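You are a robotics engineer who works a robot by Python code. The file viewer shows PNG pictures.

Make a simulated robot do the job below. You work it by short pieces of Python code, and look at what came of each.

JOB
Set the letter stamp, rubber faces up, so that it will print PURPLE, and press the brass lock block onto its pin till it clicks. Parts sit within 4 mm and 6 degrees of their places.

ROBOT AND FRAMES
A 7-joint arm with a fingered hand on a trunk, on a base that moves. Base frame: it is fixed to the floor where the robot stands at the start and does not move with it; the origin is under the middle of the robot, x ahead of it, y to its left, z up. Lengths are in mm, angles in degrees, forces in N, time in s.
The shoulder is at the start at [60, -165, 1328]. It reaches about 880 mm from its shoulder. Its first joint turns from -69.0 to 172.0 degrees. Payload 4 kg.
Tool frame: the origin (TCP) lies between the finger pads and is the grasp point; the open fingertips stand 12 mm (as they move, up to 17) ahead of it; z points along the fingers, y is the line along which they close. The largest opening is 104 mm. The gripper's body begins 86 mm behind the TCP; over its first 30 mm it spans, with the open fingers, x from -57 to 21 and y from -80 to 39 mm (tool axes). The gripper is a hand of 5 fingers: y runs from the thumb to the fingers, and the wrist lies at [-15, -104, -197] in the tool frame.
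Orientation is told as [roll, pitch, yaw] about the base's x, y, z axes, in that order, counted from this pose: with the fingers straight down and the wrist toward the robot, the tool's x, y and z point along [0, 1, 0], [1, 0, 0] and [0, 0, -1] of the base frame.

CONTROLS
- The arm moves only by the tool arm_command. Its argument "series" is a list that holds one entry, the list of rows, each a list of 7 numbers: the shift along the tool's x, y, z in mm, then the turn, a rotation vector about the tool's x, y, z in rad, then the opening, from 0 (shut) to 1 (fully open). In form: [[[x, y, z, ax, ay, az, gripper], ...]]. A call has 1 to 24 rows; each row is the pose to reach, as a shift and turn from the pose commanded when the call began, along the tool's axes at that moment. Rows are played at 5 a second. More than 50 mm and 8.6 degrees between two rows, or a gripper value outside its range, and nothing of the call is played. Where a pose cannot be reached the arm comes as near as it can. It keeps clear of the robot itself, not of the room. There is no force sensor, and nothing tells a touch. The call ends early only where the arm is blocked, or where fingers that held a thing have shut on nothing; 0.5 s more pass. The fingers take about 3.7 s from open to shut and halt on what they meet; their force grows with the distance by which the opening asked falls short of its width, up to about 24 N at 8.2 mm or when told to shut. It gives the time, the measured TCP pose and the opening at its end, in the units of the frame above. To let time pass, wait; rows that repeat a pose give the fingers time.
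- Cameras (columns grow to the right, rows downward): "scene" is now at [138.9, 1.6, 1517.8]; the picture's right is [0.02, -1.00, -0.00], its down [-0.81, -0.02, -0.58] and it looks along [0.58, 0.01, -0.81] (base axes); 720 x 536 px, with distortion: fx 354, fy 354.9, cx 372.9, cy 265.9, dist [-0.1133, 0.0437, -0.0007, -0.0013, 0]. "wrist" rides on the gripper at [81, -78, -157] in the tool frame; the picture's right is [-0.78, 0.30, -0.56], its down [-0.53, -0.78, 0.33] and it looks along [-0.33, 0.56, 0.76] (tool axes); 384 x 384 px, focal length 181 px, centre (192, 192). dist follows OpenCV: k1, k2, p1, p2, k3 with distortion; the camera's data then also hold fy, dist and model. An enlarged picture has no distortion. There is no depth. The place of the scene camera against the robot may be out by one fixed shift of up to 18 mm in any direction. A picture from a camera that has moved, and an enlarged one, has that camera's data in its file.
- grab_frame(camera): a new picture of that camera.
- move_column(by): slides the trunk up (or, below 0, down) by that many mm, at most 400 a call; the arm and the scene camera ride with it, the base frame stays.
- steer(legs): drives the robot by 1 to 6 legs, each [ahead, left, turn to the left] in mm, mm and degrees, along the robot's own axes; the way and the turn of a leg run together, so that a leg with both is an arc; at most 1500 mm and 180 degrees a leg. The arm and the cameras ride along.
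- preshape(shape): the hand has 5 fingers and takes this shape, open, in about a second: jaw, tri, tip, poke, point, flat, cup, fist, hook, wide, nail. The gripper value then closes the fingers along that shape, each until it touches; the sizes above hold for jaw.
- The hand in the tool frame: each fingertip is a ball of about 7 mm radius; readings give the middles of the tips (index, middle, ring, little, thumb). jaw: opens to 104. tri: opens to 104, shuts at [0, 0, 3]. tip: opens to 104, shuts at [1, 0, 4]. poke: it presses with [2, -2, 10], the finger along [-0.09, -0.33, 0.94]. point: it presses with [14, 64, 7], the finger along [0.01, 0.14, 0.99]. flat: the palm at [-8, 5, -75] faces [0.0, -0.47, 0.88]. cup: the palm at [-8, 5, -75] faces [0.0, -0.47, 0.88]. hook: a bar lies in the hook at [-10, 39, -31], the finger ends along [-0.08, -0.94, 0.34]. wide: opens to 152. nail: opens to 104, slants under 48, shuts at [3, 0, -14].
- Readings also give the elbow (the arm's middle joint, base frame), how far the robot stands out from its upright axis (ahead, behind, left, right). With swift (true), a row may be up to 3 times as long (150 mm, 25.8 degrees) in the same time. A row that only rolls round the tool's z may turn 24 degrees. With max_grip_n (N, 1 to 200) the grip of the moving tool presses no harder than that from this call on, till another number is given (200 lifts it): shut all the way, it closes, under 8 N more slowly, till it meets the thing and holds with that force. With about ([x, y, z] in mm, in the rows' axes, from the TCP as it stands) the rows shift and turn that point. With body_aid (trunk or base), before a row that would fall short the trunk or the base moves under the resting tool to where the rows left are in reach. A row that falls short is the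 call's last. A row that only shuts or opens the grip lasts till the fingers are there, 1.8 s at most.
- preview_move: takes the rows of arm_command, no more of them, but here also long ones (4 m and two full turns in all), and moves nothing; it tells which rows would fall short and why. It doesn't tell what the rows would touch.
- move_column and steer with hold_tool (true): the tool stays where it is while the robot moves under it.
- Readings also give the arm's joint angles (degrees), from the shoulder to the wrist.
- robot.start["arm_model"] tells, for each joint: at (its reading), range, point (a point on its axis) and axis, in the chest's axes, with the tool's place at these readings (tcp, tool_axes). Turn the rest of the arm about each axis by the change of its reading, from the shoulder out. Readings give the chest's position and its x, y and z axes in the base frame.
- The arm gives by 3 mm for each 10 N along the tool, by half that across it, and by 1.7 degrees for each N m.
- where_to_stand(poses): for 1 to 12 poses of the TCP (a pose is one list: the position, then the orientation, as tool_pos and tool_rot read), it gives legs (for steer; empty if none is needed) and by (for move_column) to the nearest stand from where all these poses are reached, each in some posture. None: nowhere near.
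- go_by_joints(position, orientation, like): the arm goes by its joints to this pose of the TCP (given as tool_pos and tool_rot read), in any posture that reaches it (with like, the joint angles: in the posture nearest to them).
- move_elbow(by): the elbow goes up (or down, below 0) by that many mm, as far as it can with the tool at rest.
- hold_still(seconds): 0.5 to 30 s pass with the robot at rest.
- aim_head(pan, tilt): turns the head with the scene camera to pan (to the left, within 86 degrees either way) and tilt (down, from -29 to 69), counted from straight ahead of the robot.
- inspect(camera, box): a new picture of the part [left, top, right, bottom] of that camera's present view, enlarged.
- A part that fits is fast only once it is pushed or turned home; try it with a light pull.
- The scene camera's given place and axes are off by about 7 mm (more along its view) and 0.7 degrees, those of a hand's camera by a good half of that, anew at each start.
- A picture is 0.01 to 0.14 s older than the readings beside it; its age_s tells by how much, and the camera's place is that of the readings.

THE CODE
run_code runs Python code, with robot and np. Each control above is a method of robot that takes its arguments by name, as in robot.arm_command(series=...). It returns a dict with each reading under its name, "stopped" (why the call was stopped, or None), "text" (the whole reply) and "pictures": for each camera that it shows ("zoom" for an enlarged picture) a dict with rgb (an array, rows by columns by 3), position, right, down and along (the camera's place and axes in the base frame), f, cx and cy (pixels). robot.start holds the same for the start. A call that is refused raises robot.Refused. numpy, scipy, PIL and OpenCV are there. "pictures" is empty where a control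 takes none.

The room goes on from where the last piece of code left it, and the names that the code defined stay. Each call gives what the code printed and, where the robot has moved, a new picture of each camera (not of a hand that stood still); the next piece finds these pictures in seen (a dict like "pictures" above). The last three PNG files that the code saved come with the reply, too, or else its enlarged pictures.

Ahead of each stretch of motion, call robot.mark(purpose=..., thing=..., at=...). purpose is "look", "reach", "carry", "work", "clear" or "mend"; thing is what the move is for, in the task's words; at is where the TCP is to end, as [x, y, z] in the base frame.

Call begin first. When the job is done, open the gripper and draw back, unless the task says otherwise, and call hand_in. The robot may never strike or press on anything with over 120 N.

Request:
begin()

```text
The code runs in /workdir/runs/start0.
t: 0.0
tool_pos: [255.3, 180.4, 980.3]
tool_rot: [0.0, 0.0, 0.1]
grip_width: 103.7
shape: jaw
fingertips: [[6.3, 58.7, 2.7], [-10.7, 59.2, 3.7], [-28.1, 58.9, 0.3], [-43.5, 57.2, -19.4], [0.2, -58.3, 1.9]]
joint angles: [6.8, -8.6, -76.7, 118.1, -34.8, -114.3, 58.6]
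elbow: [103.9, -92.6, 992.7]
trunk travel left (down, up): [-823.0, 87.0]
robot x, y, heading: [-0.8, -3.9, -0.0]
stands out: [331.0, 240.0, 240.0, 240.0]
chest position: [0.5, -0.8, 1328.1]
chest axes: [[1.0, 0.0, -0.0007], [0.0, 1.0, 0.0002], [0.0007, -0.0002, 1.0]]
head pan, tilt: [1.2, 54.5]
at 0 s; pictures: scene, wrist
```

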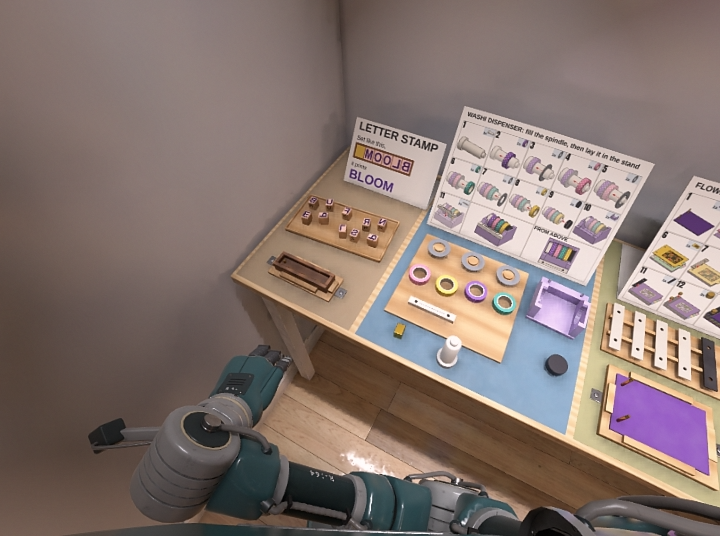

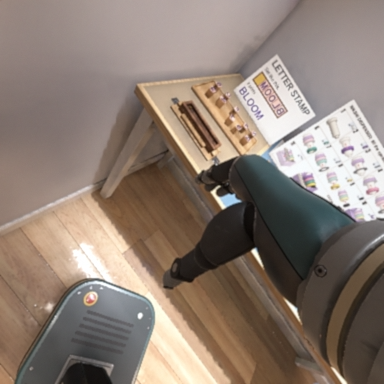

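```python
import json
print({k:v for k,v in robot.start.items() if k not in('pictures','text')})
from PIL import Image
def save(p,name):
    Image.fromarray(np.asarray(p['rgb']).astype(np.uint8)).save(name)
r=robot.inspect(camera='scene',box=[335,110,455,215]); z1=r['pictures']['zoom']; save(z1,'a.png')
print(r['text'])
r=robot.inspect(camera='scene',box=[282,180,402,270]); z2=r['pictures']['zoom']; save(z2,'b.png')
r=robot.inspect(camera='scene',box=[250,230,370,320]); z3=r['pictures']['zoom']; save(z3,'c.png')
print({k:(v if k!='rgb' else v.shape) for k,v in z3.items()})
```

```text
{'stopped': None, 't': 0.0, 'tool_pos': [255.3, 180.4, 980.3], 'tool_rot': [0.0, 0.0, 0.1], 'grip_width': 103.7, 'shape': 'jaw', 'fingertips': [[6.3, 58.7, 2.7], [-10.7, 59.2, 3.7], [-28.1, 58.9, 0.3], [-43.5, 57.2, -19.4], [0.2, -58.3, 1.9]], 'joint angles': [6.8, -8.6, -76.7, 118.1, -34.8, -114.3, 58.6], 'elbow': [103.9, -92.6, 992.7], 'trunk travel left (down, up)': [-823.0, 87.0], 'robot x, y, heading': [-0.8, -3.9, -0.0], 'stands out': [331.0, 240.0, 240.0, 240.0], 'chest position': [0.5, -0.8, 1328.1], 'chest axes': [[1.0, 0.0, -0.0007], [0.0, 1.0, 0.0002], [0.0007, -0.0002, 1.0]], 'head pan, tilt': [1.2, 54.5], 'arm_model': {'at': [6.76, -8.63, -76.65, 118.06, -34.79, -114.28, 58.57], 'range': [[-66.0, 170.0], [-23.0, 147.0], [-147.0, 147.0], [2.0, 144.0], [-164.0, 164.0], [-115.0, 115.0], [-172.0, 172.0]], 'point': [[59.0, -94.7, 0.0], [59.0, -164.7, 0.0], [71.0, -149.4, -100.2], [103.1, -94.6, -330.4], [120.7, -3.1, -283.2], [149.4, 166.2, -149.7], [182.5, 166.2, -193.6]], 'axis': [[0.0, -1.0, 0.0002], [-0.993, 0.0, -0.1185], [0.1171, 0.1498, -0.9818], [0.9702, -0.2283, 0.0809], [0.1319, 0.7784, 0.6137], [0.6809, -0.5211, 0.5146], [0.6025, -0.001, -0.7981]], 'slides': [False, False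, False, False, False, False, False], 'tcp': [254.0, 181.0, -346.9], 'tool_axes': [[0.0002, 1.0, -0.0011], [1.0, -0.0002, 0.0008], [0.0008, -0.0011, -1.0]]}}
4.97 times; it has an f, cx and cy of its own
{'position': array([ 138.9,    1.6, 1517.8]), 'right': array([ 2.160e-02, -9.998e-01, -2.000e-04]), 'down': array([-0.8143, -0.0175, -0.5801]), 'along': array([ 0.58  ,  0.0127, -0.8145]), 'f': 2091.5, 'cx': 736.9, 'cy': 215.0, 'age_s': 0.016, 'rgb': (540, 720, 3)}
at 0 s; pictures: a.png, b.png, c.png
```

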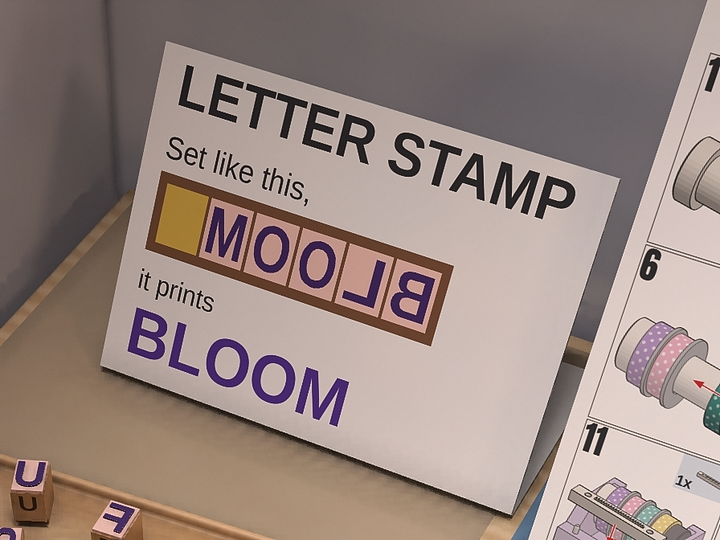

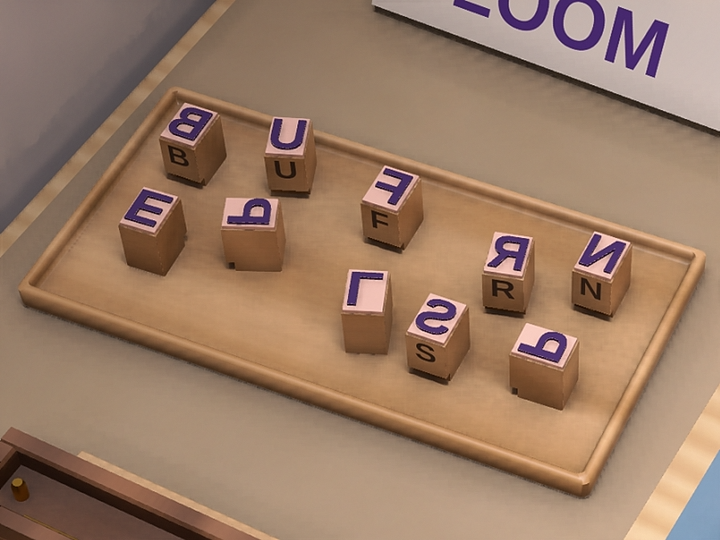

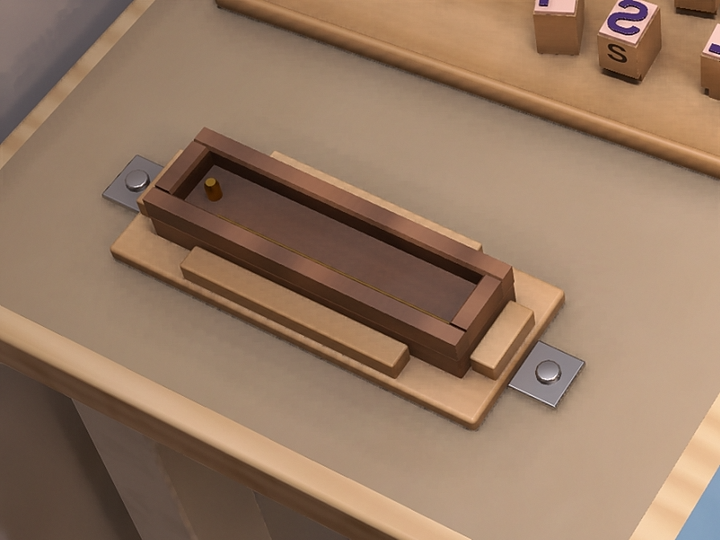

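```python
def zoom(box,name,cam='scene'):
    r=robot.inspect(camera=cam,box=box); z=r['pictures']['zoom']; save(z,name); return z
z4=zoom([296,190,346,230],'a.png')
z5=zoom([335,210,395,255],'b.png')
z6=zoom([375,310,425,350],'c.png')
s0=robot.start['pictures']['scene']; w0=robot.start['pictures']['wrist']
print({k:(v if k!='rgb' else v.shape) for k,v in s0.items()})
print({k:(v if k!='rgb' else v.shape) for k,v in w0.items()})
for z in (z4,z5,z6): print({k:(v if k!='rgb' else v.shape) for k,v in z.items()})
```

```text
{'position': array([ 138.9,    1.6, 1517.8]), 'right': array([ 2.160e-02, -9.998e-01, -2.000e-04]), 'down': array([-0.8143, -0.0175, -0.5801]), 'along': array([ 0.58  ,  0.0127, -0.8145]), 'f': 354.0, 'cx': 372.9, 'cy': 265.9, 'fy': 354.9, 'dist': array([-0.1133,  0.0437, -0.0007, -0.0013,  0.    ]), 'model': 'radial', 'age_s': 0.016, 'rgb': (536, 720, 3)}
{'position': array([ 177.5,  261.3, 1137.4]), 'right': array([ 0.2969, -0.7751,  0.5576]), 'down': array([-0.7761, -0.5362, -0.3321]), 'along': array([ 0.5564, -0.3341, -0.7608]), 'f': 181.4, 'cx': 192.0, 'cy': 192.0, 'age_s': 0.021, 'rgb': (384, 384, 3)}
{'position': array([ 138.9,    1.6, 1517.8]), 'right': array([ 2.160e-02, -9.998e-01, -2.000e-04]), 'down': array([-0.8143, -0.0175, -0.5801]), 'along': array([ 0.58  ,  0.0127, -0.8145]), 'f': 4709.4, 'cx': 1055.2, 'cy': 1016.6, 'age_s': 0.016, 'rgb': (540, 720, 3)}
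{'position': array([ 138.9,    1.6, 1517.8]), 'right': array([ 2.160e-02, -9.998e-01, -2.000e-04]), 'down': array([-0.8143, -0.0175, -0.5801]), 'along': array([ 0.58  ,  0.0127, -0.8145]), 'f': 4236.1, 'cx': 454.5, 'cy': 669.7, 'age_s': 0.016, 'rgb': (540, 720, 3)}
{'position': array([ 138.9,    1.6, 1517.8]), 'right': array([ 2.160e-02, -9.998e-01, -2.000e-04]), 'down': array([-0.8143, -0.0175, -0.5801]), 'along': array([ 0.58  ,  0.0127, -0.8145]), 'f': 4709.4, 'cx': -4.5, 'cy': -586.7, 'age_s': 0.016, 'rgb': (540, 720, 3)}
at 0 s; pictures: a.png, b.png, c.png
```

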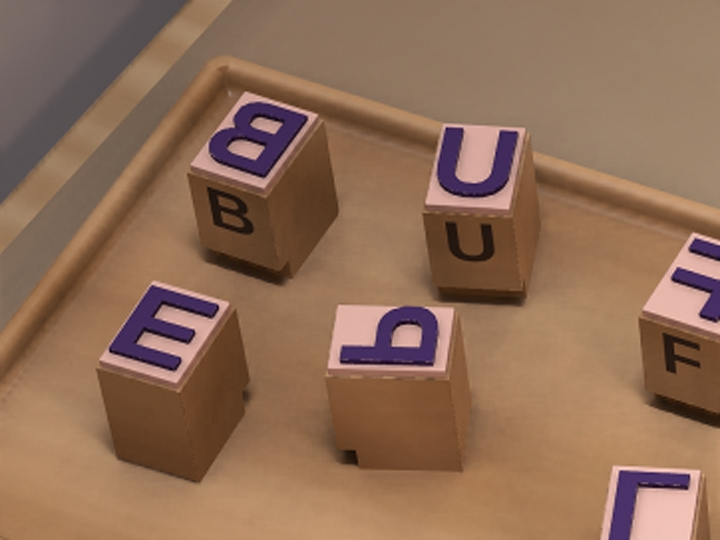

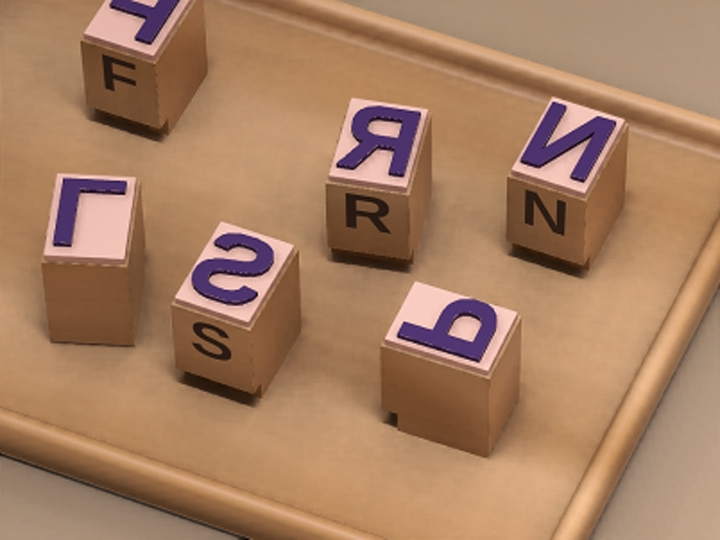

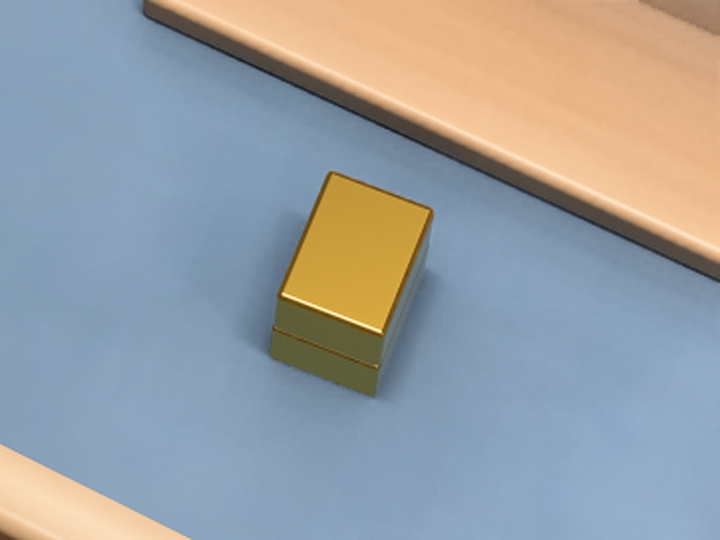

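```python
wz1=zoom([164,94,228,162],'a.png','wrist')
wz2=zoom([190,78,262,154],'b.png','wrist')
z7=zoom([262,245,350,305],'c.png')
for z in (wz1,wz2,z7): print({k:(v if k!='rgb' else v.shape) for k,v in z.items()})
```

```text
{'position': array([ 177.5,  261.3, 1137.4]), 'right': array([ 0.2969, -0.7751,  0.5576]), 'down': array([-0.7761, -0.5362, -0.3321]), 'along': array([ 0.5564, -0.3341, -0.7608]), 'f': 1024.4, 'cx': 169.4, 'cy': 553.4, 'age_s': 0.021, 'rgb': (384, 384, 3)}
{'position': array([ 177.5,  261.3, 1137.4]), 'right': array([ 0.2969, -0.7751,  0.5576]), 'down': array([-0.7761, -0.5362, -0.3321]), 'along': array([ 0.5564, -0.3341, -0.7608]), 'f': 916.5, 'cx': 20.2, 'cy': 576.0, 'age_s': 0.021, 'rgb': (384, 384, 3)}
{'position': array([ 138.9,    1.6, 1517.8]), 'right': array([ 2.160e-02, -9.998e-01, -2.000e-04]), 'down': array([-0.8143, -0.0175, -0.5801]), 'along': array([ 0.58  ,  0.0127, -0.8145]), 'f': 2855.3, 'cx': 904.6, 'cy': 195.3, 'age_s': 0.016, 'rgb': (540, 720, 3)}
at 0 s; pictures: a.png, b.png, c.png
```

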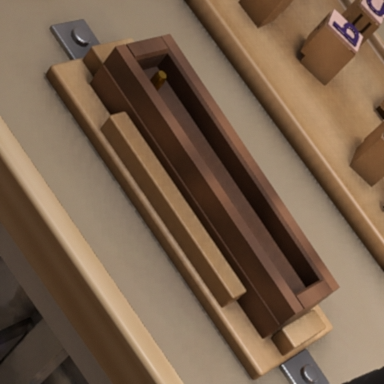

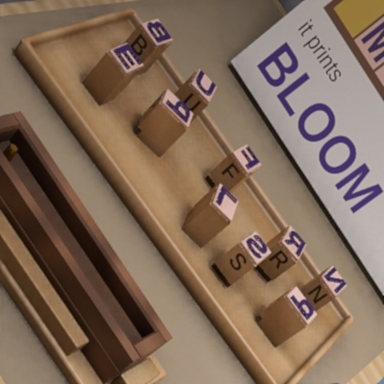

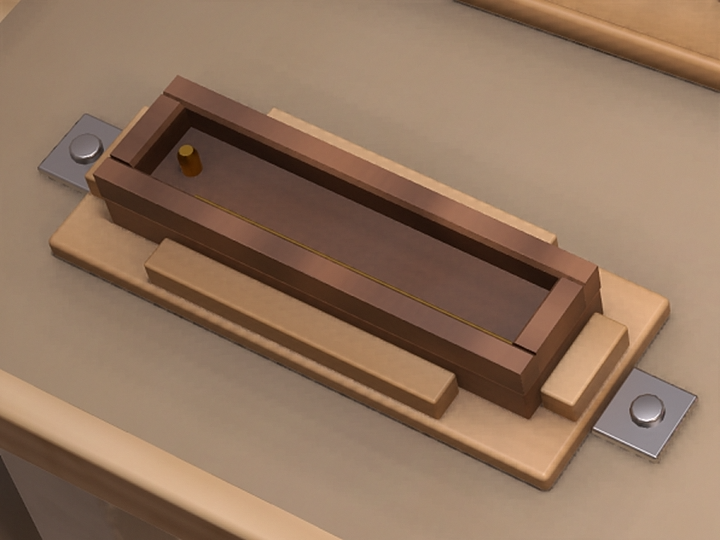

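```python
np.set_printoptions(precision=2,suppress=True,linewidth=160)
def ray(p,u,v):
    d=p['right']*(u-p['cx'])/p['f']+p['down']*(v-p['cy'])/p['f']+p['along']
    return np.array(p['position'],float),d/np.linalg.norm(d)
def tri(*obs):
    A=np.zeros((3,3));b=np.zeros(3);rs=[]
    for p,u,v in obs:
        o,d=ray(p,u,v);M=np.eye(3)-np.outer(d,d);A+=M;b+=M@o;rs.append((o,M))
    X=np.linalg.solve(A,b)
    return X,[round(float(np.linalg.norm(M@(X-o))),2) for o,M in rs]
def onz(p,u,v,z):
    o,d=ray(p,u,v);return o+d*(z-o[2])/d[2]
def proj(p,X):
    d=np.asarray(X)-p['position'];w=d@p['along']
    return np.stack([p['cx']+p['f']*(d@p['right'])/w,p['cy']+p['f']*(d@p['down'])/w],-1)
print('BL',tri((z7,178,75),(wz1,169,35)))
print('BR',tri((z7,599,267),(wz1,339,287)))
print('FR',tri((z7,521,375),(wz1,283,322)))
print('FL',tri((z7,94,174),(wz1,117,47)))
print('screwL',tri((z7,86,147),(wz1,81,39)))
print('screwR',tri((z7,648,409),(wz1,307,372)))
print('pin',tri((z7,186,150),(wz1,163,73)))
print('P2',tri((z2,545,345),(wz2,301,304)))
print('E',tri((z2,149,209),(wz2,127,57)))
print('tray',tri((z2,22,290),(wz2,20,44)))
```

```text
BL (array([662.76, 230.93, 835.85]), [2.05, 2.05])
BR (array([591.9 ,  97.46, 840.71]), [2.24, 2.24])
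FR (array([558.88, 116.17, 830.97]), [4.72, 4.72])
FL (array([624.38, 248.76, 837.17]), [2.23, 2.23])
screwL (array([657.19, 264.4 , 805.05]), [2.77, 2.77])
screwR (array([562.52,  83.42, 810.98]), [2.54, 2.54])
pin (array([634.83, 223.97, 835.94]), [1.86, 1.86])
P2 (array([706.45,  13.69, 842.11]), [1.04, 1.04])
E (array([784.07, 190.81, 839.08]), [0.77, 0.77])
tray (array([761.53, 249.16, 808.84]), [1.33, 1.33])
at 0 s; pictures: none, as the robot has not moved
```

```python
import cv2
from scipy.spatial.transform import Rotation as Rot
from scipy.optimize import least_squares
def undist(p,u,v):
    K=np.array([[p['f'],0,p['cx']],[0,p['fy'],p['cy']],[0,0,1]])
    x=cv2.undistortPoints(np.array([[[u,v]]],float),K,np.array(p['dist']))[0,0]
    return x[0]*p['f']+p['cx'],x[1]*p['f']+p['cy']
for n,(u,v,z) in dict(corner=(232,276,805),edge=(355,333,805),edge2=(570,437,805),backL=(349,148,805),signL=(344,179,805),signR=(426,209,805),brass=(399,328,830),spindle=(447,358,805),spindleTop=(454,341,880),sign2L=(427,224,805),sign2R=(586,286,805)).items():
    print(n,onz(s0,*undist(s0,u,v),z))
print('signtopL',tri((s0,*undist(s0,357,118)),(w0,277,55)))
print('signtopR',tri((s0,*undist(s0,446,144)),(w0,316,114)))
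print('sign2topL',tri((s0,*undist(s0,464,107)),(w0,353,100)))
AM=robot.start['arm_model']
q0=np.array(AM['at']);PT=np.array(AM['point']);AX=np.array(AM['axis']);AX/=np.linalg.norm(AX,axis=1)[:,None]
RNG=np.array(AM['range']);TCP0=np.array(AM['tcp']);R0=np.array(AM['tool_axes']).T
def rod(a,t):
    K=np.array([[0,-a[2],a[1]],[a[2],0,-a[0]],[-a[1],a[0],0]]);return np.eye(3)+np.sin(t)*K+(1-np.cos(t))*K@K
def fk(q,full=False):
    R=np.eye(3);t=np.zeros(3);pts=[];axs=[]
    for i in range(7):
        pts.append(R@PT[i]+t);axs.append(R@AX[i])
        Ri=rod(AX[i],np.radians(q[i]-q0[i]))
        t=t+R@(PT[i]-Ri@PT[i]);R=R@Ri
    if full: return R@TCP0+t,R@R0,np.array(pts),np.array(axs)
    return R@TCP0+t,R@R0
RD=np.array([[0,1,0],[1,0,0],[0,0,-1.]]).T
def rpy2R(r): return Rot.from_euler('xyz',r,degrees=True).as_matrix()@RD
def R2rpy(R): return Rot.from_matrix(R@RD.T).as_euler('xyz',degrees=True)
print(fk(q0,True))
print(fk(np.zeros(7),True))
for yaw in (-118,-28,62,152):
    print(yaw,robot.where_to_stand(poses=[[610,170,840,0,0,yaw],[760,120,840,0,0,yaw]])['text'])
print(robot.where_to_stand(poses=[[610,170,840,0,0,-28],[780,190,840,0,0,152],[700,20,840,0,0,62],[610,170,840,0,0,152]])['text'])
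```

```text
corner [608.46 358.8  805.  ]
edge [465.93  47.93 805.  ]
edge2 [ 252.43 -374.53  805.  ]
backL [1119.59  101.43  805.  ]
signL [965.79 106.81 805.  ]
signR [ 845.27 -132.21  805.  ]
brass [467.94 -46.78 830.  ]
spindle [ 411.85 -148.86  805.  ]
spindleTop [ 417.84 -149.87  880.  ]
sign2L [ 788.72 -131.02  805.  ]
sign2R [ 596.7  -515.32  805.  ]
signtopL (array([1029.77,   65.82,  971.23]), [1.28, 1.28])
signtopR (array([ 910.91, -166.37,  976.8 ]), [2.73, 2.73])
sign2topL (array([ 913.1 , -194.48, 1077.7 ]), [1.09, 1.09])
(array([ 254. ,  181. , -346.9]), array([[ 0.,  1.,  0.],
       [ 1., -0., -0.],
       [-0.,  0., -1.]]), array([[  59. ,  -94.7,    0. ],
       [  59. , -164.7,    0. ],
       [  71. , -149.4, -100.2],
       [ 103.1,  -94.6, -330.4],
       [ 120.7,   -3.1, -283.2],
       [ 149.4,  166.2, -149.7],
       [ 182.5,  166.2, -193.6]]), array([[ 0.  , -1.  ,  0.  ],
       [-0.99,  0.  , -0.12],
       [ 0.12,  0.15, -0.98],
       [ 0.97, -0.23,  0.08],
       [ 0.13,  0.78,  0.61],
       [ 0.68, -0.52,  0.51],
       [ 0.6 , -0.  , -0.8 ]]))
(array([  24.4 , -149.91, -880.49]), array([[-0. ,  0.8, -0.6],
       [ 1. , -0. , -0. ],
       [-0. , -0.6, -0.8]]), array([[  59.  ,  -94.7 ,    0.  ],
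       [  59.  , -164.7 ,    0.  ],
       [  59.12, -164.72, -102.07],
       [  79.21, -164.79, -340.02],
       [  59.28, -164.83, -442.55],
       [  59.46, -164.89, -660.06],
       [  59.54, -164.84, -715.04]]), array([[ 0., -1.,  0.],
       [-1.,  0., -0.],
       [ 0., -0., -1.],
       [-0., -1.,  0.],
       [ 0., -0., -1.],
       [-0., -1.,  0.],
       [ 0., -0., -1.]]))
-118 legs: [[300.0, 150.0, 0.0]]
by: -100.0
-28 legs: [[150.0, 150.0, 0.0]]
by: -100.0
62 legs: [[225.0, 150.0, 0.0]]
by: 0.0
152 legs: [[375.0, 0.0, 0.0]]
by: -100.0
legs: [[375.0, 75.0, 0.0]]
by: -100.0
at 0 s; pictures: scene, wrist
```

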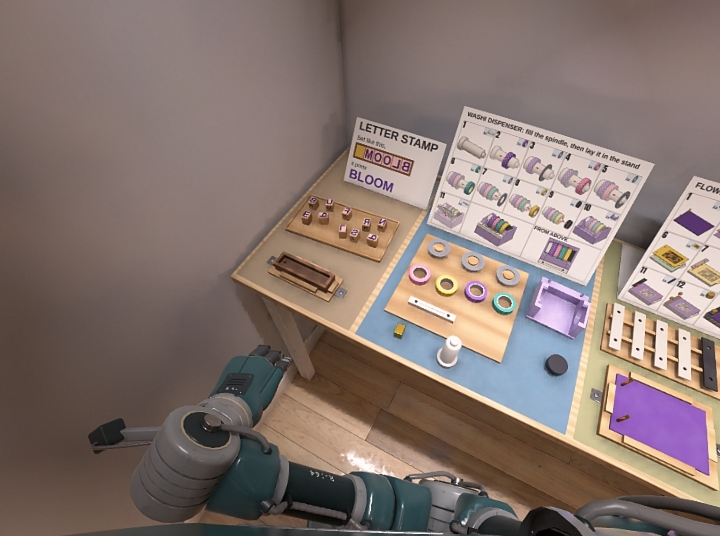

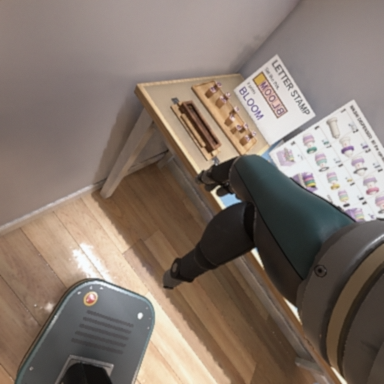

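```python
TA=np.radians(-26.0);U=np.array([np.cos(TA),np.sin(TA),0]);V=np.array([-np.sin(TA),np.cos(TA),0]);C0=np.array([612,355,0.])
def uv(X): d=np.asarray(X)-C0; return np.array([d@U,d@V,d[2]])
def xy(u,v,z): return C0+U*u+V*v+np.array([0,0,z])
for px in [(0,236),(50,213),(100,190),(105,197)]: print('wall/leg',uv(onz(w0,*px,0)))
for z in (150,250,350): print(z,[onz(w0,*px,z)[:2] for px in [(90,279),(150,300),(140,370),(40,335),(70,357),(113,363)]])
print('robot',uv([0,0,0]))
blk={'B':(192,122),'U':(290,135),'F':(392,187),'R':(509,252),'N':(602,254),'E':(149,209),'P1':(252,213),'L':(367,291),'S':(438,318),'P2':(545,345)}
for k,p in blk.items(): print(k,uv(onz(z2,*p,840)))
def ik(p,R,qi,it=60):
    q=qi.copy();mid=RNG.mean(1);half=(RNG[:,1]-RNG[:,0])/2
    for k in range(it):
        t,Rc,pts,axs=fk(q,True)
        e=np.r_[(p-t)/300,Rot.from_matrix(R@Rc.T).as_rotvec()]
        J=np.vstack([np.cross(axs,t-pts).T/300,axs.T])
        Jp=J.T@np.linalg.inv(J@J.T+1e-4*np.eye(6))
        x=(q-mid)/half
        dq=Jp@e-(np.eye(7)-Jp@J)@(x**5)*(0.3 if k<it-5 else 0)
        n=np.abs(dq).max()
        q=np.clip(q+np.degrees(dq*min(1,0.3/max(n,1e-9))),RNG[:,0],RNG[:,1])
    t,Rc,pts,axs=fk(q,True)
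    return q,np.linalg.norm(p-t)+np.degrees(np.linalg.norm(Rot.from_matrix(R@Rc.T).as_rotvec())),pts
def test(su,sv,hd,zc,verbose=False):
    Rb=Rot.from_euler('z',hd-26,degrees=True).as_matrix();o=xy(su,sv,zc)
    q=q0.copy();worst=99
    seq=[(56,-426,835,0),(300,-120,835,20),(300,-230,835,15),(232,-70,835,0),(85,-120,900,0),(85,-220,835,0),(160,-166,900,45),(240,-125,835,110),(240,-270,835,90),(85,-166,900,135),(85,-120,835,180),(85,-220,900,180),(85,-120,900,180)]
    for u,v,z,yaw in seq:
        q,e,pts=ik(Rb.T@(xy(u,v,z)-o),Rb.T@rpy2R([0,0,yaw-26]),q,30)
        m=np.minimum(q-RNG[:,0],RNG[:,1]-q).min()-e
        worst=min(worst,m)
        if verbose: print((u,v,z,yaw),q.round(),round(e,1),round(m),uv(Rb@pts[3]+o).round())
    return worst
res=[]
for su in (-260,-300):
  for sv in (-180,-260,-340):
    for hd in (0,26):
      for zc in (1228,1328,1400):
        res.append((round(test(su,sv,hd,zc),1),su,sv,hd,zc))
res.sort(reverse=True);print(res)
test(*res[0][1:],True)
```

```text
wall/leg [-435.03   -1.52    0.  ]
wall/leg [-240.72   -6.01    0.  ]
wall/leg [ 26.77 -12.2    0.  ]
wall/leg [ 26.46 -63.46   0.  ]
150 [array([191.3 , 136.89]), array([ 200.73, -168.91]), array([ -52.42, -244.13]), array([-24.11, 190.18]), array([-62.31,  54.92]), array([ -50.85, -115.15])]
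250 [array([189.9 , 149.49]), array([ 198.38, -125.34]), array([ -29.14, -192.94]), array([ -3.69, 197.38]), array([-38.02,  75.82]), array([-27.72, -77.03])]
350 [array([188.5 , 162.09]), array([196.03, -81.77]), array([  -5.85, -141.75]), array([ 16.73, 204.58]), array([-13.73,  96.73]), array([ -4.6, -38.9])]
robot [-394.44 -587.36    0.  ]
B [280.99 -59.06 840.  ]
U [ 294.32 -103.28  840.  ]
F [ 287.13 -160.76  840.  ]
R [ 276.45 -225.41  840.  ]
N [ 293.92 -261.92  840.  ]
E [226.26 -71.83 840.  ]
P1 [ 245.05 -113.63  840.  ]
L [ 228.63 -181.76  840.  ]
S [ 229.22 -216.22  840.  ]
P2 [ 236.74 -263.49  840.  ]
[(np.float64(27.8), -300, -260, 26, 1400), (np.float64(27.6), -260, -260, 26, 1400), (np.float64(27.0), -300, -180, 26, 1400), (np.float64(26.3), -260, -180, 0, 1400), (np.float64(24.6), -300, -340, 26, 1400), (np.float64(24.0), -260, -340, 26, 1400), (np.float64(23.9), -260, -180, 26, 1400), (np.float64(22.3), -300, -180, 0, 1328), (np.float64(20.2), -260, -180, 0, 1328), (np.float64(17.5), -260, -260, 0, 1328), (np.float64(16.4), -300, -260, 0, 1328), (np.float64(16.3), -300, -180, 0, 1400), (np.float64(16.2), -300, -260, 26, 1328), (np.float64(15.8), -300, -180, 26, 1328), (np.float64(14.5), -300, -340, 26, 1328), (np.float64(14.2), -260, -260, 0, 1400), (np.float64(13.6), -260, -260, 26, 1328), (np.float64(12.6), -260, -340, 26, 1328), (np.float64(12.4), -260, -180, 26, 1328), (np.float64(7.4), -300, -180, 0, 1228), (np.float64(6.1), -300, -260, 0, 1228), (np.float64(6.1), -300, -340, 0, 1228), (np.float64(3.7), -260, -340, 0, 1328), (np.float64(3.0), -300, -180, 26, 1228), (np.float64(2.5), -260, -340, 0, 1228), (np.float64(1.1), -260, -260, 0, 1228), (np.float64(-0.3), -260, -180, 0, 1228), (np.float64(-4.3), -300, -260, 26, 1228), (np.float64(-14.1), -300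, -260, 0, 1400), (np.float64(-14.3), -300, -340, 26, 1228), (np.float64(-21.1), -260, -180, 26, 1228), (np.float64(-36.9), -260, -260, 26, 1228), (np.float64(-45.6), -260, -340, 26, 1228), (np.float64(-1231.7), -300, -340, 0, 1400), (np.float64(-1273.3), -300, -340, 0, 1328), (np.float64(-1312.2), -260, -340, 0, 1400)]
(56, -426, 835, 0) [-21.  66. -49. 114. -23. -56. 113.] 0.0 30 [ -79. -673. 1251.]
(300, -120, 835, 20) [ 32.  26. -56.  68.  11. -47.  56.] 0.0 49 [  43. -423. 1141.]
(300, -230, 835, 15) [ 24.  39. -51.  78.  12. -46.  59.] 0.0 62 [  23. -508. 1153.]
(232, -70, 835, 0) [ 26.  13. -51.  71.  -8. -68.  77.] 0.0 36 [  -5. -368. 1105.]
(85, -120, 900, 0) [  3.  16. -45. 108. -22. -87.  72.] 0.0 28 [-112. -441. 1070.]
(85, -220, 835, 0) [ -9.  27. -38. 107. -22. -71.  76.] 0.0 37 [-143. -525. 1092.]
(160, -166, 900, 45) [ 14.  43. -49. 106.  18. -51.  36.] 0.0 38 [ -10. -548. 1152.]
(240, -125, 835, 110) [ 41.  27. -60.  50.  94. -56. -85.] 0.0 48 [  76. -412. 1171.]
(240, -270, 835, 90) [ 22.  45. -44.  69.  92. -48. -73.] 0.0 67 [  22. -543. 1173.]
(85, -166, 900, 135) [ 30.  42. -59.  93.  85. -66. -78.] 0.0 49 [  45. -514. 1176.]
(85, -120, 835, 180) [  45.   21.  -79.   62.   89.  -82. -119.] 0.0 33 [  79. -371. 1173.]
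(85, -220, 900, 180) [  47.   42.  -81.   87.   94.  -82. -114.] 0.0 33 [  96. -486. 1221.]
(85, -120, 900, 180) [  52.   26.  -83.   75.   95.  -83. -111.] 0.0 32 [ 106. -394. 1208.]
at 0 s; pictures: none, as the robot has not moved
```

```python
wz3=zoom([0,140,130,270],'a.png','wrist')
wz4=zoom([90,60,220,210],'b.png','wrist')
z8=zoom([70,320,330,535],'c.png')
```

```text
at 0 s; pictures: a.png, b.png, c.png
```

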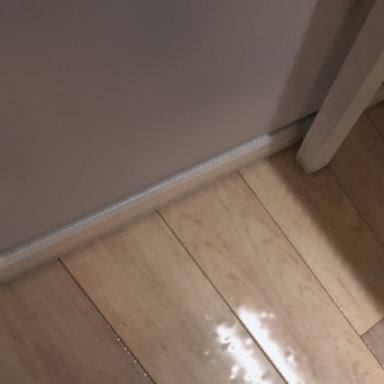

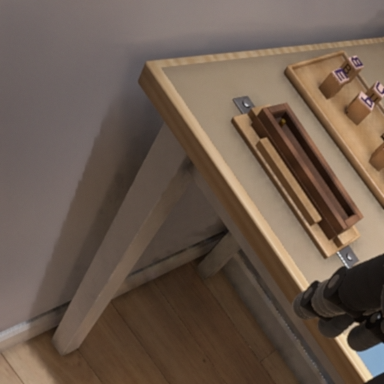

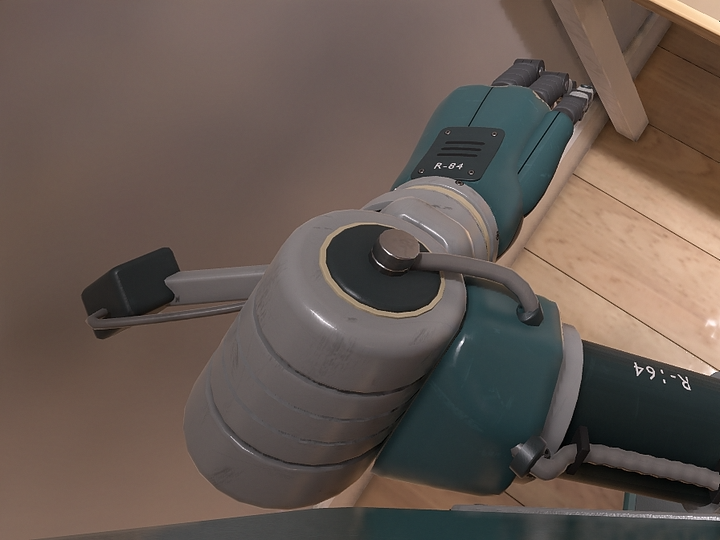

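```python
for px in [(60,258),(157,210),(238,170),(0,284)]: print('floor line',uv(onz(wz3,*px,0)))
for px in [(574,175),(613,122),(660,47),(525,250)]: print('floor line scene',uv(onz(z8,*px,0)))
for px in [(310,174),(297,158),(327,164)]: print('leg',uv(onz(wz3,*px,0)))
for px in [(637,142),(614,128),(648,122)]: print('leg s',uv(onz(z8,*px,0)))
print('corner',uv(onz(wz4,146,62,805)),uv(onz(wz4,383,37,805)),uv(onz(wz4,300,275,805)))
def quad(p,pts,z):
    P=np.array([uv(onz(p,*a,z)) for a in pts]);e=np.roll(P,-1,0)-P
    print('c',P.mean(0),'len',np.linalg.norm(e,axis=1),'ang',np.degrees(np.arctan2(e[:,1],e[:,0])))
quad(z7,[(178,75),(599,267),(521,375),(94,174)],835)
quad(z7,[(186,104),(559,277),(515,342),(134,164)],835)
quad(z5,[(326,189),(350,99),(433,108),(413,199)],840)
quad(z5,[(380,346),(414,281),(523,314),(491,379)],840)
quad(z4,[(326,378),(336,305),(456,307),(450,380)],840)
quad(z6,[(277,295),(329,170),(434,208),(385,337)],830)
def height(p,top,bot,zb):
    B=onz(p,*bot,zb);o,d=ray(p,*top);t=((B-o)[:2]@d[:2])/(d[:2]@d[:2]);return (o+t*d)-B
print(height(z5,(491,379),(489,456),810),height(z4,(450,380),(462,471),810),height(z6,(385,337),(376,397),805),height(z6,(380,368),(376,397),805))
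print(height(z7,(186,104),(194,127),822),height(z7,(521,375),(526,417),812))
```

```text
floor line [-364.33   -6.08    0.  ]
floor line [-225.2    -4.25    0.  ]
floor line [-84.08  -2.54   0.  ]
floor line [-435.31   -2.11    0.  ]
floor line scene [-76.35   1.89   0.  ]
floor line scene [36.92 -6.11  0.  ]
floor line scene [205.35  -4.06   0.  ]
floor line scene [-218.25    2.78    0.  ]
leg [ 19.68 -73.48   0.  ]
leg [ 17.42 -32.48   0.  ]
leg [ 59.53 -71.7    0.  ]
leg s [ 26.06 -66.92   0.  ]
leg s [ 28.31 -14.2    0.  ]
leg s [ 67.08 -64.71   0.  ]
corner [-14.74  -0.71 805.  ] [479.25   2.71 805.  ] [  -4.36 -256.28  805.  ]
c [  79.33 -160.67  835.  ] len [149.29  41.54 148.83  41.73] ang [-90.77 179.01  89.3   -0.36]
c [  79.52 -160.97  835.  ] len [132.21  24.69 133.21  25.39] ang [ -91.   -178.98   89.31   -1.31]
c [ 274.12 -226.71  840.  ] len [26.55 18.24 26.65 18.83] ang [  16.92  -71.13 -161.81  108.52]
c [ 235.94 -263.67  840.  ] len [19.06 24.56 18.79 24.66] ang [   5.8   -84.41 -173.89   96.2 ]
c [ 244.   -113.34  840.  ] len [19.64 23.81 19.63 24.3 ] ang [  26.61  -64.08 -151.96  115.97]
c [  45.82 -426.72  830.  ] len [23.62 17.84 23.96 18.21] ang [   4.52  -84.83 -174.59   94.09]
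[ 0.   -0.25 25.76] [ 0.07 -0.35 26.44] [ 0.02  0.09 23.05] [ 0.02  0.1  11.26]
[-0.02  0.06 11.58] [ 0.28 -1.   22.43]
at 0 s; pictures: none, as the robot has not moved
```

```python
seq=[(60,-350,950,60),(244,-113,835,116),(80,-215,835,180),(160,-166,900,90),(294,-103,835,25),(80,-198,835,0),(274,-227,835,18),(236,-264,835,96),(80,-160,900,180),(226,-72,835,178),(226,-72,900,178),(160,-166,900,90),(80,-125,835,0),(80,-105,900,0),(46,-427,830,4),(46,-427,900,4)]
def test(su,sv,hd,zc,verbose=False,seq=seq):
    Rb=Rot.from_euler('z',hd-26,degrees=True).as_matrix();o=xy(su,sv,zc)
    q=q0.copy();ms=[]
    for u,v,z,yaw in seq:
        q,e,pts=ik(Rb.T@(xy(u,v,z)-o),Rb.T@rpy2R([0,0,yaw-26]),q,30)
        m=np.minimum(q-RNG[:,0],RNG[:,1]-q).min()-5*e
        ms.append(m)
        if verbose: print((u,v,z,yaw),q.round(),round(e,1),round(m),uv(Rb@pts[3]+o).round())
    return float(round(min(ms))),int(np.argmin(ms))
res=[]
for su in (-220,-260,-300):
  for sv in (-335,):
    for hd in (26,40,55,70):
      for zc in (1260,1328,1400):
        res.append((test(su,sv,hd,zc),su,sv,hd,zc))
res.sort(reverse=True);print(res)
test(*res[0][1:],True)
print(proj(z8,w0['position']),z8['f'])
for px in [(82,292),(100,338),(165,249),(178,272),(115,268)]: print(onz(z8,*px,1150)-[255.3,180.4,980.3])
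for px in [(185,420),(230,495),(300,505),(290,230),(400,250)]: print(onz(z8,*px,1200)-[255.3,180.4,980.3])
```

```text
[((5.0, 0), -220, -335, 40, 1400), ((1.0, 14), -220, -335, 70, 1400), ((-53.0, 9), -300, -335, 40, 1328), ((-91.0, 9), -260, -335, 40, 1400), ((-91.0, 9), -260, -335, 26, 1328), ((-142.0, 9), -220, -335, 26, 1400), ((-181.0, 0), -260, -335, 40, 1328), ((-226.0, 9), -300, -335, 40, 1400), ((-228.0, 9), -300, -335, 26, 1328), ((-263.0, 0), -220, -335, 26, 1328), ((-269.0, 9), -260, -335, 26, 1400), ((-382.0, 0), -220, -335, 40, 1328), ((-472.0, 15), -260, -335, 70, 1400), ((-553.0, 15), -260, -335, 26, 1260), ((-711.0, 9), -300, -335, 70, 1260), ((-841.0, 0), -220, -335, 26, 1260), ((-894.0, 1), -300, -335, 70, 1328), ((-933.0, 12), -260, -335, 55, 1328), ((-967.0, 13), -220, -335, 55, 1328), ((-1016.0, 15), -220, -335, 70, 1328), ((-1038.0, 9), -260, -335, 70, 1328), ((-1040.0, 2), -300, -335, 70, 1400), ((-1176.0, 5), -220, -335, 55, 1260), ((-1207.0, 13), -300, -335, 55, 1260), ((-1243.0, 13), -260, -335, 55, 1260), ((-1321.0, 14), -260, -335, 40, 1260), ((-1338.0, 9), -300, -335, 40, 1260), ((-1350.0, 9), -300, -335, 55, 1328), ((-1878.0, 14), -220, -335, 40, 1260), ((-2409.0, 12), -220, -335, 55, 1400), ((-3087.0, 5), -300, -335, 55, 1400), ((-3315.0, 13), -260, -335, 55, 1400), ((-4601.0, 14), -220, -335, 70, 1260), ((-4656.0, 14), -260, -335, 70, 1260), ((-5926.0, 15), -300, -335, 26, 1260), ((-7048.0, 14), -300, -335, 26, 1400)]
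(60, -350, 950, 60) [-10.  81. -67. 139. -30. -47.  87.] 0.0 5 [ 142. -682. 1330.]
(244, -113, 835, 116) [ 41.  39. -75.  68. 101. -40. -71.] 0.0 62 [ 202. -457. 1196.]
(80, -215, 835, 180) [  34.   41.  -78.   89.   88.  -68. -104.] 0.0 47 [ 184. -484. 1180.]
(160, -166, 900, 90) [ 18.  53. -58. 109.  45. -37.  -0.] 0.0 35 [ 159. -575. 1198.]
(294, -103, 835, 25) [ 15.  22. -35.  81.  -3. -57.  54.] 0.0 45 [  79. -449. 1094.]
(80, -198, 835, 0) [-18.  11. -35. 107. -38. -78.  81.] 0.0 34 [-100. -522. 1075.]
(274, -227, 835, 18) [ -3.  32. -26.  97.  -5. -57.  60.] 0.0 47 [  44. -555. 1107.]
(236, -264, 835, 96) [ 27.  62. -74.  89.  98. -19. -56.] 0.0 55 [ 183. -592. 1246.]
(80, -160, 900, 180) [ 43.  38. -78.  93.  91. -73. -95.] 0.0 42 [ 204. -449. 1198.]
(226, -72, 835, 178) [  51.    9.  -68.   25.   91.  -84. -132.] 0.0 23 [ 161. -279. 1194.]
(226, -72, 900, 178) [  53.   20.  -71.   48.   95.  -87. -118.] 0.0 28 [ 199. -330. 1211.]
(160, -166, 900, 90) [ 19.  54. -59. 109.  44. -37.   1.] 0.0 35 [ 163. -574. 1201.]
(80, -125, 835, 0) [ -9.   3. -37.  97. -39. -81.  81.] 0.0 26 [ -92. -452. 1061.]
(80, -105, 900, 0) [ -8.  -1. -36. 106. -41. -89.  72.] 0.0 22 [-104. -428. 1061.]
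(46, -427, 830, 4) [-40.  50. -41. 118. -39. -68. 115.] 0.0 26 [ -12. -704. 1216.]
(46, -427, 900, 4) [-32.  64. -55. 132. -35. -81. 122.] 0.0 12 [  62. -702. 1255.]
[155.48 323.28] 814.0
[-68.6  107.47 169.7 ]
[-84.61  91.84 169.7 ]
[-51.86  81.2  169.7 ]
[-60.42  71.79 169.7 ]
[-59.49  98.49 169.7 ]
[-111.35   15.62  219.7 ]
[-130.24   -7.04  219.7 ]
[-132.21  -29.7   219.7 ]
[-53.28   3.1  219.7 ]
[-59.13 -39.13 219.7 ]
at 0 s; pictures: none, as the robot has not moved
```

```python
tz,Rz,pz,az=fk(np.zeros(7),True)
SH=np.array([59,-164.7,0.]);WT=Rz.T@(pz[5]-tz);print(WT)
def ry(t): return np.array([[np.cos(t),0,np.sin(t)],[0,1,0],[-np.sin(t),0,np.cos(t)]])
def rx(t): return np.array([[1,0,0],[0,np.cos(t),-np.sin(t)],[0,np.sin(t),np.cos(t)]])
def rz(t): return np.array([[np.cos(t),-np.sin(t),0],[np.sin(t),np.cos(t),0],[0,0,1]])
q4s=np.radians(np.arange(7.5,160,0.1));E0=np.array([20,0,-340.]);F0=np.array([-20,0,-320.])
dd=np.array([np.linalg.norm(E0+ry(-t)@F0) for t in q4s])
def ikall(p,R):
    W=p+R@WT-SH;d=np.linalg.norm(W)
    if d>dd[0] or d<dd[-1]: return np.zeros((0,7))
    q4=np.interp(-d,-dd,q4s);out=[]
    for q3 in np.radians(np.arange(-110,40,5)):
        a=rz(-q3)@(E0+ry(-q4)@F0);r=np.hypot(a[1],a[2])
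        if abs(W[1])>r: continue
        q2=np.arctan2(a[1],-a[2])-np.arcsin(W[1]/r)
        b=rx(-q2)@a
        q1=np.arctan2(W[0],-W[2])-np.arctan2(b[0],-b[2])
        R4=ry(-q1)@rx(-q2)@rz(-q3)@ry(-q4)
        M=R4.T@R@Rz.T
        be=np.arccos(np.clip(M[2,2],-1,1));al=np.arctan2(M[1,2],M[0,2]);ga=np.arctan2(M[2,1],-M[2,0])
        out.append(np.degrees([q1,q2,q3,q4,-al,-be,-ga]))
    return np.array(out).reshape(-1,7)
print(ikall(TCP0,R0)[5:9])
def test(su,sv,hd,zc,verbose=False):
    Rb=Rot.from_euler('z',hd-26,degrees=True).as_matrix();o=xy(su,sv,zc);ms=[]
    for u,v,z,yaw in seq[1:]:
        Q=ikall(Rb.T@(xy(u,v,z)-o),Rb.T@rpy2R([0,0,yaw-26]))
        if len(Q)==0: ms.append(-99);continue
        m=np.minimum(Q-RNG[:,0],RNG[:,1]-Q).min(1);i=m.argmax();ms.append(m[i])
        if verbose: print((u,v,z,yaw),Q[i].round(),round(m[i]),uv(Rb@fk(Q[i],True)[2][3]+o).round())
    return round(min(ms)),int(np.argmin(ms))+1
res=[]
for su in (-200,-230,-260,-290):
  for sv in (-310,-340):
    for hd in (15,26,35,45,55):
      for zc in (1260,1328,1370):
        res.append((test(su,sv,hd,zc),su,sv,hd,zc))
res.sort(reverse=True)
for r in res[:40]: print(r)
```

```text
[ -15.04 -104.49 -197.23]
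[[  22.17   -6.12  -85.    118.07  -18.06 -121.59   75.14]
 [  13.07   -7.31  -80.    118.07  -28.32 -117.79   64.95]
 [   3.63   -9.39  -75.    118.07  -37.76 -112.26   55.6 ]
 [  -6.46  -12.52  -70.    118.07  -46.45 -104.88   47.01]]
((10, 15), -290, -310, 55, 1370)
((9, 15), -200, -310, 55, 1370)
((9, 15), -230, -310, 55, 1370)
((9, 15), -260, -310, 55, 1370)
((9, 15), -290, -310, 45, 1370)
((8, 15), -260, -310, 45, 1370)
((8, 15), -290, -340, 55, 1370)
((7, 15), -200, -310, 45, 1370)
((7, 15), -200, -340, 55, 1370)
((7, 15), -230, -310, 45, 1370)
((7, 15), -230, -340, 55, 1370)
((7, 15), -260, -340, 55, 1370)
((7, 15), -260, -340, 45, 1370)
((6, 15), -200, -310, 35, 1370)
((6, 15), -200, -310, 26, 1370)
((6, 15), -200, -340, 45, 1370)
((6, 15), -200, -340, 35, 1370)
((6, 15), -230, -310, 35, 1370)
((6, 15), -230, -340, 45, 1370)
((6, 15), -230, -340, 35, 1370)
((3, 15), -290, -310, 55, 1328)
((2, 15), -260, -310, 55, 1328)
((2, 15), -290, -310, 45, 1328)
((1, 15), -200, -310, 55, 1328)
((1, 15), -230, -310, 55, 1328)
((1, 15), -290, -340, 55, 1328)
((0, 15), -200, -310, 45, 1328)
((0, 15), -200, -340, 55, 1328)
((0, 15), -230, -310, 45, 1328)
((0, 15), -260, -310, 45, 1328)
((0, 15), -260, -310, 35, 1328)
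((0, 15), -260, -340, 55, 1328)
((0, 15), -290, -340, 45, 1328)
((-1, 15), -200, -310, 15, 1328)
((-1, 15), -230, -310, 35, 1328)
((-1, 15), -230, -310, 26, 1328)
((-1, 15), -230, -340, 55, 1328)
((-1, 15), -260, -340, 45, 1328)
((-1, 15), -260, -340, 35, 1328)
((-2, 15), -200, -310, 35, 1328)
at 0 s; pictures: none, as the robot has not moved
```

```python
seq=seq[:13]+[(80,-125,890,0),(46,-427,830,184),(46,-427,880,184),(80,-105,880,180)]
res=[]
for su in (-230,-260,-290):
  for sv in (-310,-340):
    for hd in (26,35,45,55,65):
      for zc in (1260,1328,1370):
        res.append((test(su,sv,hd,zc),su,sv,hd,zc))
res.sort(reverse=True)
for r in res[:40]: print(r)
test(-260,-320,45,1328,True)
wz5=zoom([10,265,160,384],'a.png','wrist')
z9=zoom([280,400,480,536],'b.png')
```

```text
((26, 13), -260, -310, 45, 1370)
((25, 13), -290, -310, 55, 1370)
((25, 9), -290, -340, 55, 1370)
((24, 13), -230, -310, 45, 1370)
((24, 13), -290, -340, 65, 1370)
((23, 13), -230, -310, 35, 1370)
((23, 13), -230, -340, 45, 1370)
((23, 13), -260, -310, 55, 1370)
((23, 13), -260, -340, 65, 1370)
((23, 13), -260, -340, 55, 1370)
((22, 13), -230, -310, 55, 1370)
((22, 13), -230, -340, 65, 1370)
((22, 13), -230, -340, 55, 1370)
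((22, 13), -260, -340, 45, 1370)
((22, 13), -290, -310, 45, 1328)
((21, 13), -260, -340, 45, 1328)
((21, 13), -290, -310, 65, 1370)
((20, 15), -230, -310, 35, 1328)
((20, 13), -230, -310, 26, 1328)
((20, 13), -260, -310, 65, 1370)
((20, 13), -260, -310, 45, 1328)
((20, 13), -260, -340, 55, 1328)
((20, 13), -290, -340, 55, 1328)
((20, 13), -290, -340, 45, 1328)
((19, 13), -230, -310, 65, 1370)
((19, 13), -260, -310, 35, 1328)
((18, 15), -230, -310, 45, 1328)
((18, 15), -230, -340, 45, 1328)
((18, 13), -230, -340, 35, 1328)
((18, 13), -290, -310, 55, 1328)
((18, 13), -290, -340, 65, 1328)
((17, 13), -260, -310, 55, 1328)
((17, 13), -260, -340, 65, 1328)
((16, 15), -230, -340, 55, 1328)
((16, 13), -230, -310, 55, 1328)
((16, 13), -230, -340, 65, 1328)
((16, 9), -260, -340, 35, 1328)
((16, 9), -290, -310, 45, 1370)
((15, 9), -230, -340, 35, 1370)
((14, 13), -290, -310, 65, 1328)
(244, -113, 835, 116) [ 37.  51. -60.  78.  97. -49. -66.] 66 [ 179. -471. 1150.]
(80, -215, 835, 180) [  56.   56. -100.  100.  105.  -60. -104.] 44 [ 210. -465. 1211.]
(160, -166, 900, 90) [  68.   71. -110.  117.   46.  -22.   22.] 27 [ 203. -537. 1274.]
(294, -103, 835, 25) [ 56.  50. -95.  92.  21. -55.  94.] 52 [ 210. -436. 1197.]
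(80, -198, 835, 0) [-14.  26. -35. 122. -25. -93.  85.] 22 [ -44. -533. 1022.]
(274, -227, 835, 18) [  56.   66. -105.  107.   12.  -56.  109.] 37 [ 202. -520. 1237.]
(236, -264, 835, 96) [ 35.  77. -80.  96. 115. -20. -64.] 48 [ 170. -584. 1250.]
(80, -160, 900, 180) [  70.   52. -105.  103.  111.  -62.  -97.] 41 [ 227. -426. 1246.]
(226, -72, 835, 178) [  65.   29. -100.   47.  123.  -78. -126.] 37 [ 198. -302. 1196.]
(226, -72, 900, 178) [  74.   35. -105.   59.  127.  -78. -119.] 37 [ 221. -324. 1244.]
(160, -166, 900, 90) [  68.   71. -110.  117.   46.  -22.   22.] 27 [ 203. -537. 1274.]
(80, -125, 835, 0) [-12.   3. -25. 113. -37. -87.  67.] 26 [-135. -438.  992.]
(80, -125, 890, 0) [-11.   1. -25. 121. -38. -95.  60.] 20 [-136. -425.  990.]
(46, -427, 830, 184) [  48.   82. -110.  114.   98.  -50. -123.] 30 [ 165. -601. 1280.]
(46, -427, 880, 184) [  54.   90. -110.  122.   98.  -56. -121.] 22 [ 148. -625. 1310.]
(80, -105, 880, 180) [ 63.  43. -95.  92. 108. -67. -96.] 48 [ 216. -382. 1205.]
at 0 s; pictures: a.png, b.png
```

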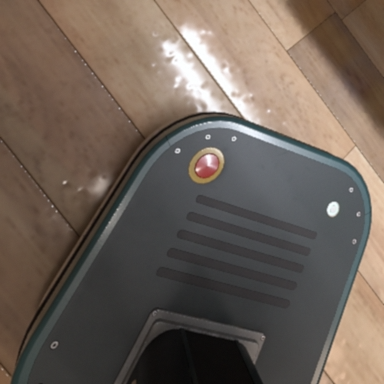

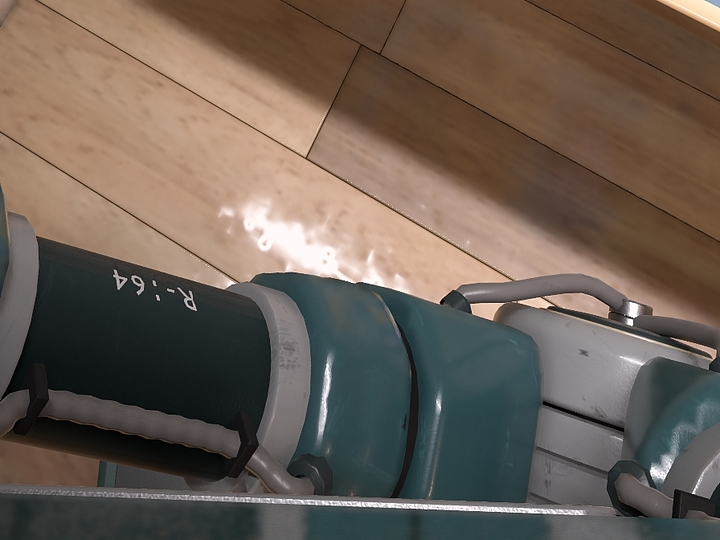

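```python
last=dict(robot.start);LOG=[]
def upd(r,show=True):
    global last
    last=r;LOG.append({k:v for k,v in r.items() if k!='pictures'})
    if show:
        print('stopped',r.get('stopped'),'t',r.get('t'),'pos',r.get('tool_pos'),'uv',uv(r['tool_pos']),'rot',r.get('tool_rot'),'w',r.get('grip_width'))
        print('  q',r.get('joint angles'),'elbow uv',uv(r['elbow']).round(),'chest',r.get('chest position'),'tips',r.get('fingertips'))
    return r
def cur(): return np.array(last['tool_pos'],float),rpy2R(last['tool_rot'])
def rows_from(poses,base=None):
    p0,Rc=base if base is not None else cur()
    return [[*map(float,Rc.T@(p-p0)),*map(float,Rot.from_matrix(Rc.T@R).as_rotvec()),float(g)] for p,R,g in poses]
def prof(n,a=0.25):
    t=np.arange(1,n+1)/n;vm=1/(1-a)
    return np.where(t<a,vm*t*t/(2*a),np.where(t>1-a,1-vm*(1-t)**2/(2*a),vm*(t-a/2)))
def line(p1,rpy1,g,n,start=None,a=0.25):
    p0,r0=start if start is not None else (np.array(last['tool_pos'],float),np.array(last['tool_rot'],float))
    r0=np.array(r0,float);r1=np.array(rpy1,float)
    if r0[2]<-110: r0[2]+=360
    return [(p0+(np.array(p1)-p0)*s,rpy2R(r0+(r1-r0)*s),g) for s in prof(n,a)]
tgt=xy(70,-320,965)
rows=rows_from(line(tgt,[0,0,70],0.35,14))
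print(robot.preview_move(series=[rows])['text'])
robot.mark(purpose='reach',thing='letter P',at=[float(x) for x in xy(244,-113,835)])
r=upd(robot.preshape(shape='tip'));print(r['text'])
rows=rows_from(line(tgt,[0,0,70],0.35,14))
r=upd(robot.arm_command(series=[rows]));print(r['text'],tgt)
```

```text
every row is in reach
fingertips at the last pose, as now bent (base frame): [[548.0, 93.0, 963.0], [564.0, 88.0, 962.0], [580.0, 82.0, 966.0], [594.0, 75.0, 985.0], [513.0, -19.0, 964.0]]
stopped None t 0.9 pos [254.9, 180.1, 980.3] uv [-244.29 -313.74  980.3 ] rot [0.0, 0.1, 0.1] w 103.3
  q [6.7, -8.6, -76.7, 118.1, -34.8, -114.3, 58.6] elbow uv [-260. -625.  993.] chest [0.4, -0.8, 1328.1] tips [[0.0, 57.7, 3.3], [-9.5, -3.2, -43.0], [-25.1, -8.0, -51.0], [-36.6, -10.6, -56.3], [0.2, -58.3, 1.9]]
t: 0.9
tool_pos: [254.9, 180.1, 980.3]
tool_rot: [0.0, 0.1, 0.1]
grip_width: 103.3
shape: tip
fingertips: [[0.0, 57.7, 3.3], [-9.5, -3.2, -43.0], [-25.1, -8.0, -51.0], [-36.6, -10.6, -56.3], [0.2, -58.3, 1.9]]
joint angles: [6.7, -8.6, -76.7, 118.1, -34.8, -114.3, 58.6]
elbow: [103.9, -92.6, 992.7]
trunk travel left (down, up): [-823.0, 87.0]
robot x, y, heading: [-0.8, -3.9, -0.0]
stands out: [322.0, 240.0, 240.0, 240.0]
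chest position: [0.4, -0.8, 1328.1]
chest axes: [[1.0, 0.0, -0.0007], [0.0, 1.0, 0.0002], [0.0007, -0.0002, 1.0]]
head pan, tilt: [1.2, 54.5]
stopped None t 4.8 pos [533.9, 36.6, 966.2] uv [  69.38 -320.41  966.2 ] rot [0.2, 0.1, 69.6] w 38.3
  q [42.8, 23.3, -49.9, 91.6, 60.8, -69.4, -23.3] elbow uv [ -14. -718. 1102.] chest [3.5, -3.2, 1328.8] tips [[0.2, 25.2, 3.6], [-8.8, -4.4, -46.4], [-24.9, -7.1, -54.6], [-35.9, -8.1, -61.0], [-0.2, -26.5, 3.4]]
t: 4.8
tool_pos: [533.9, 36.6, 966.2]
tool_rot: [0.2, 0.1, 69.6]
grip_width: 38.3
shape: tip
fingertips: [[0.2, 25.2, 3.6], [-8.8, -4.4, -46.4], [-24.9, -7.1, -54.6], [-35.9, -8.1, -61.0], [-0.2, -26.5, 3.4]]
joint angles: [42.8, 23.3, -49.9, 91.6, 60.8, -69.4, -23.3]
elbow: [284.7, -284.5, 1102.0]
joints allow a turn about the tool's z of: [120.0, -150.0]
trunk travel left (down, up): [-823.0, 87.0]
robot x, y, heading: [-0.8, -3.9, -0.0]
stands out: [601.0, 240.0, 240.0, 366.0]
chest position: [3.5, -3.2, 1328.8]
chest axes: [[1.0, 0.0, -0.0026], [0.0, 1.0, 0.0017], [0.0026, -0.0017, 1.0]]
head pan, tilt: [1.2, 54.5] [534.64  36.7  965.  ]
at 5 s; pictures: scene, wrist
```

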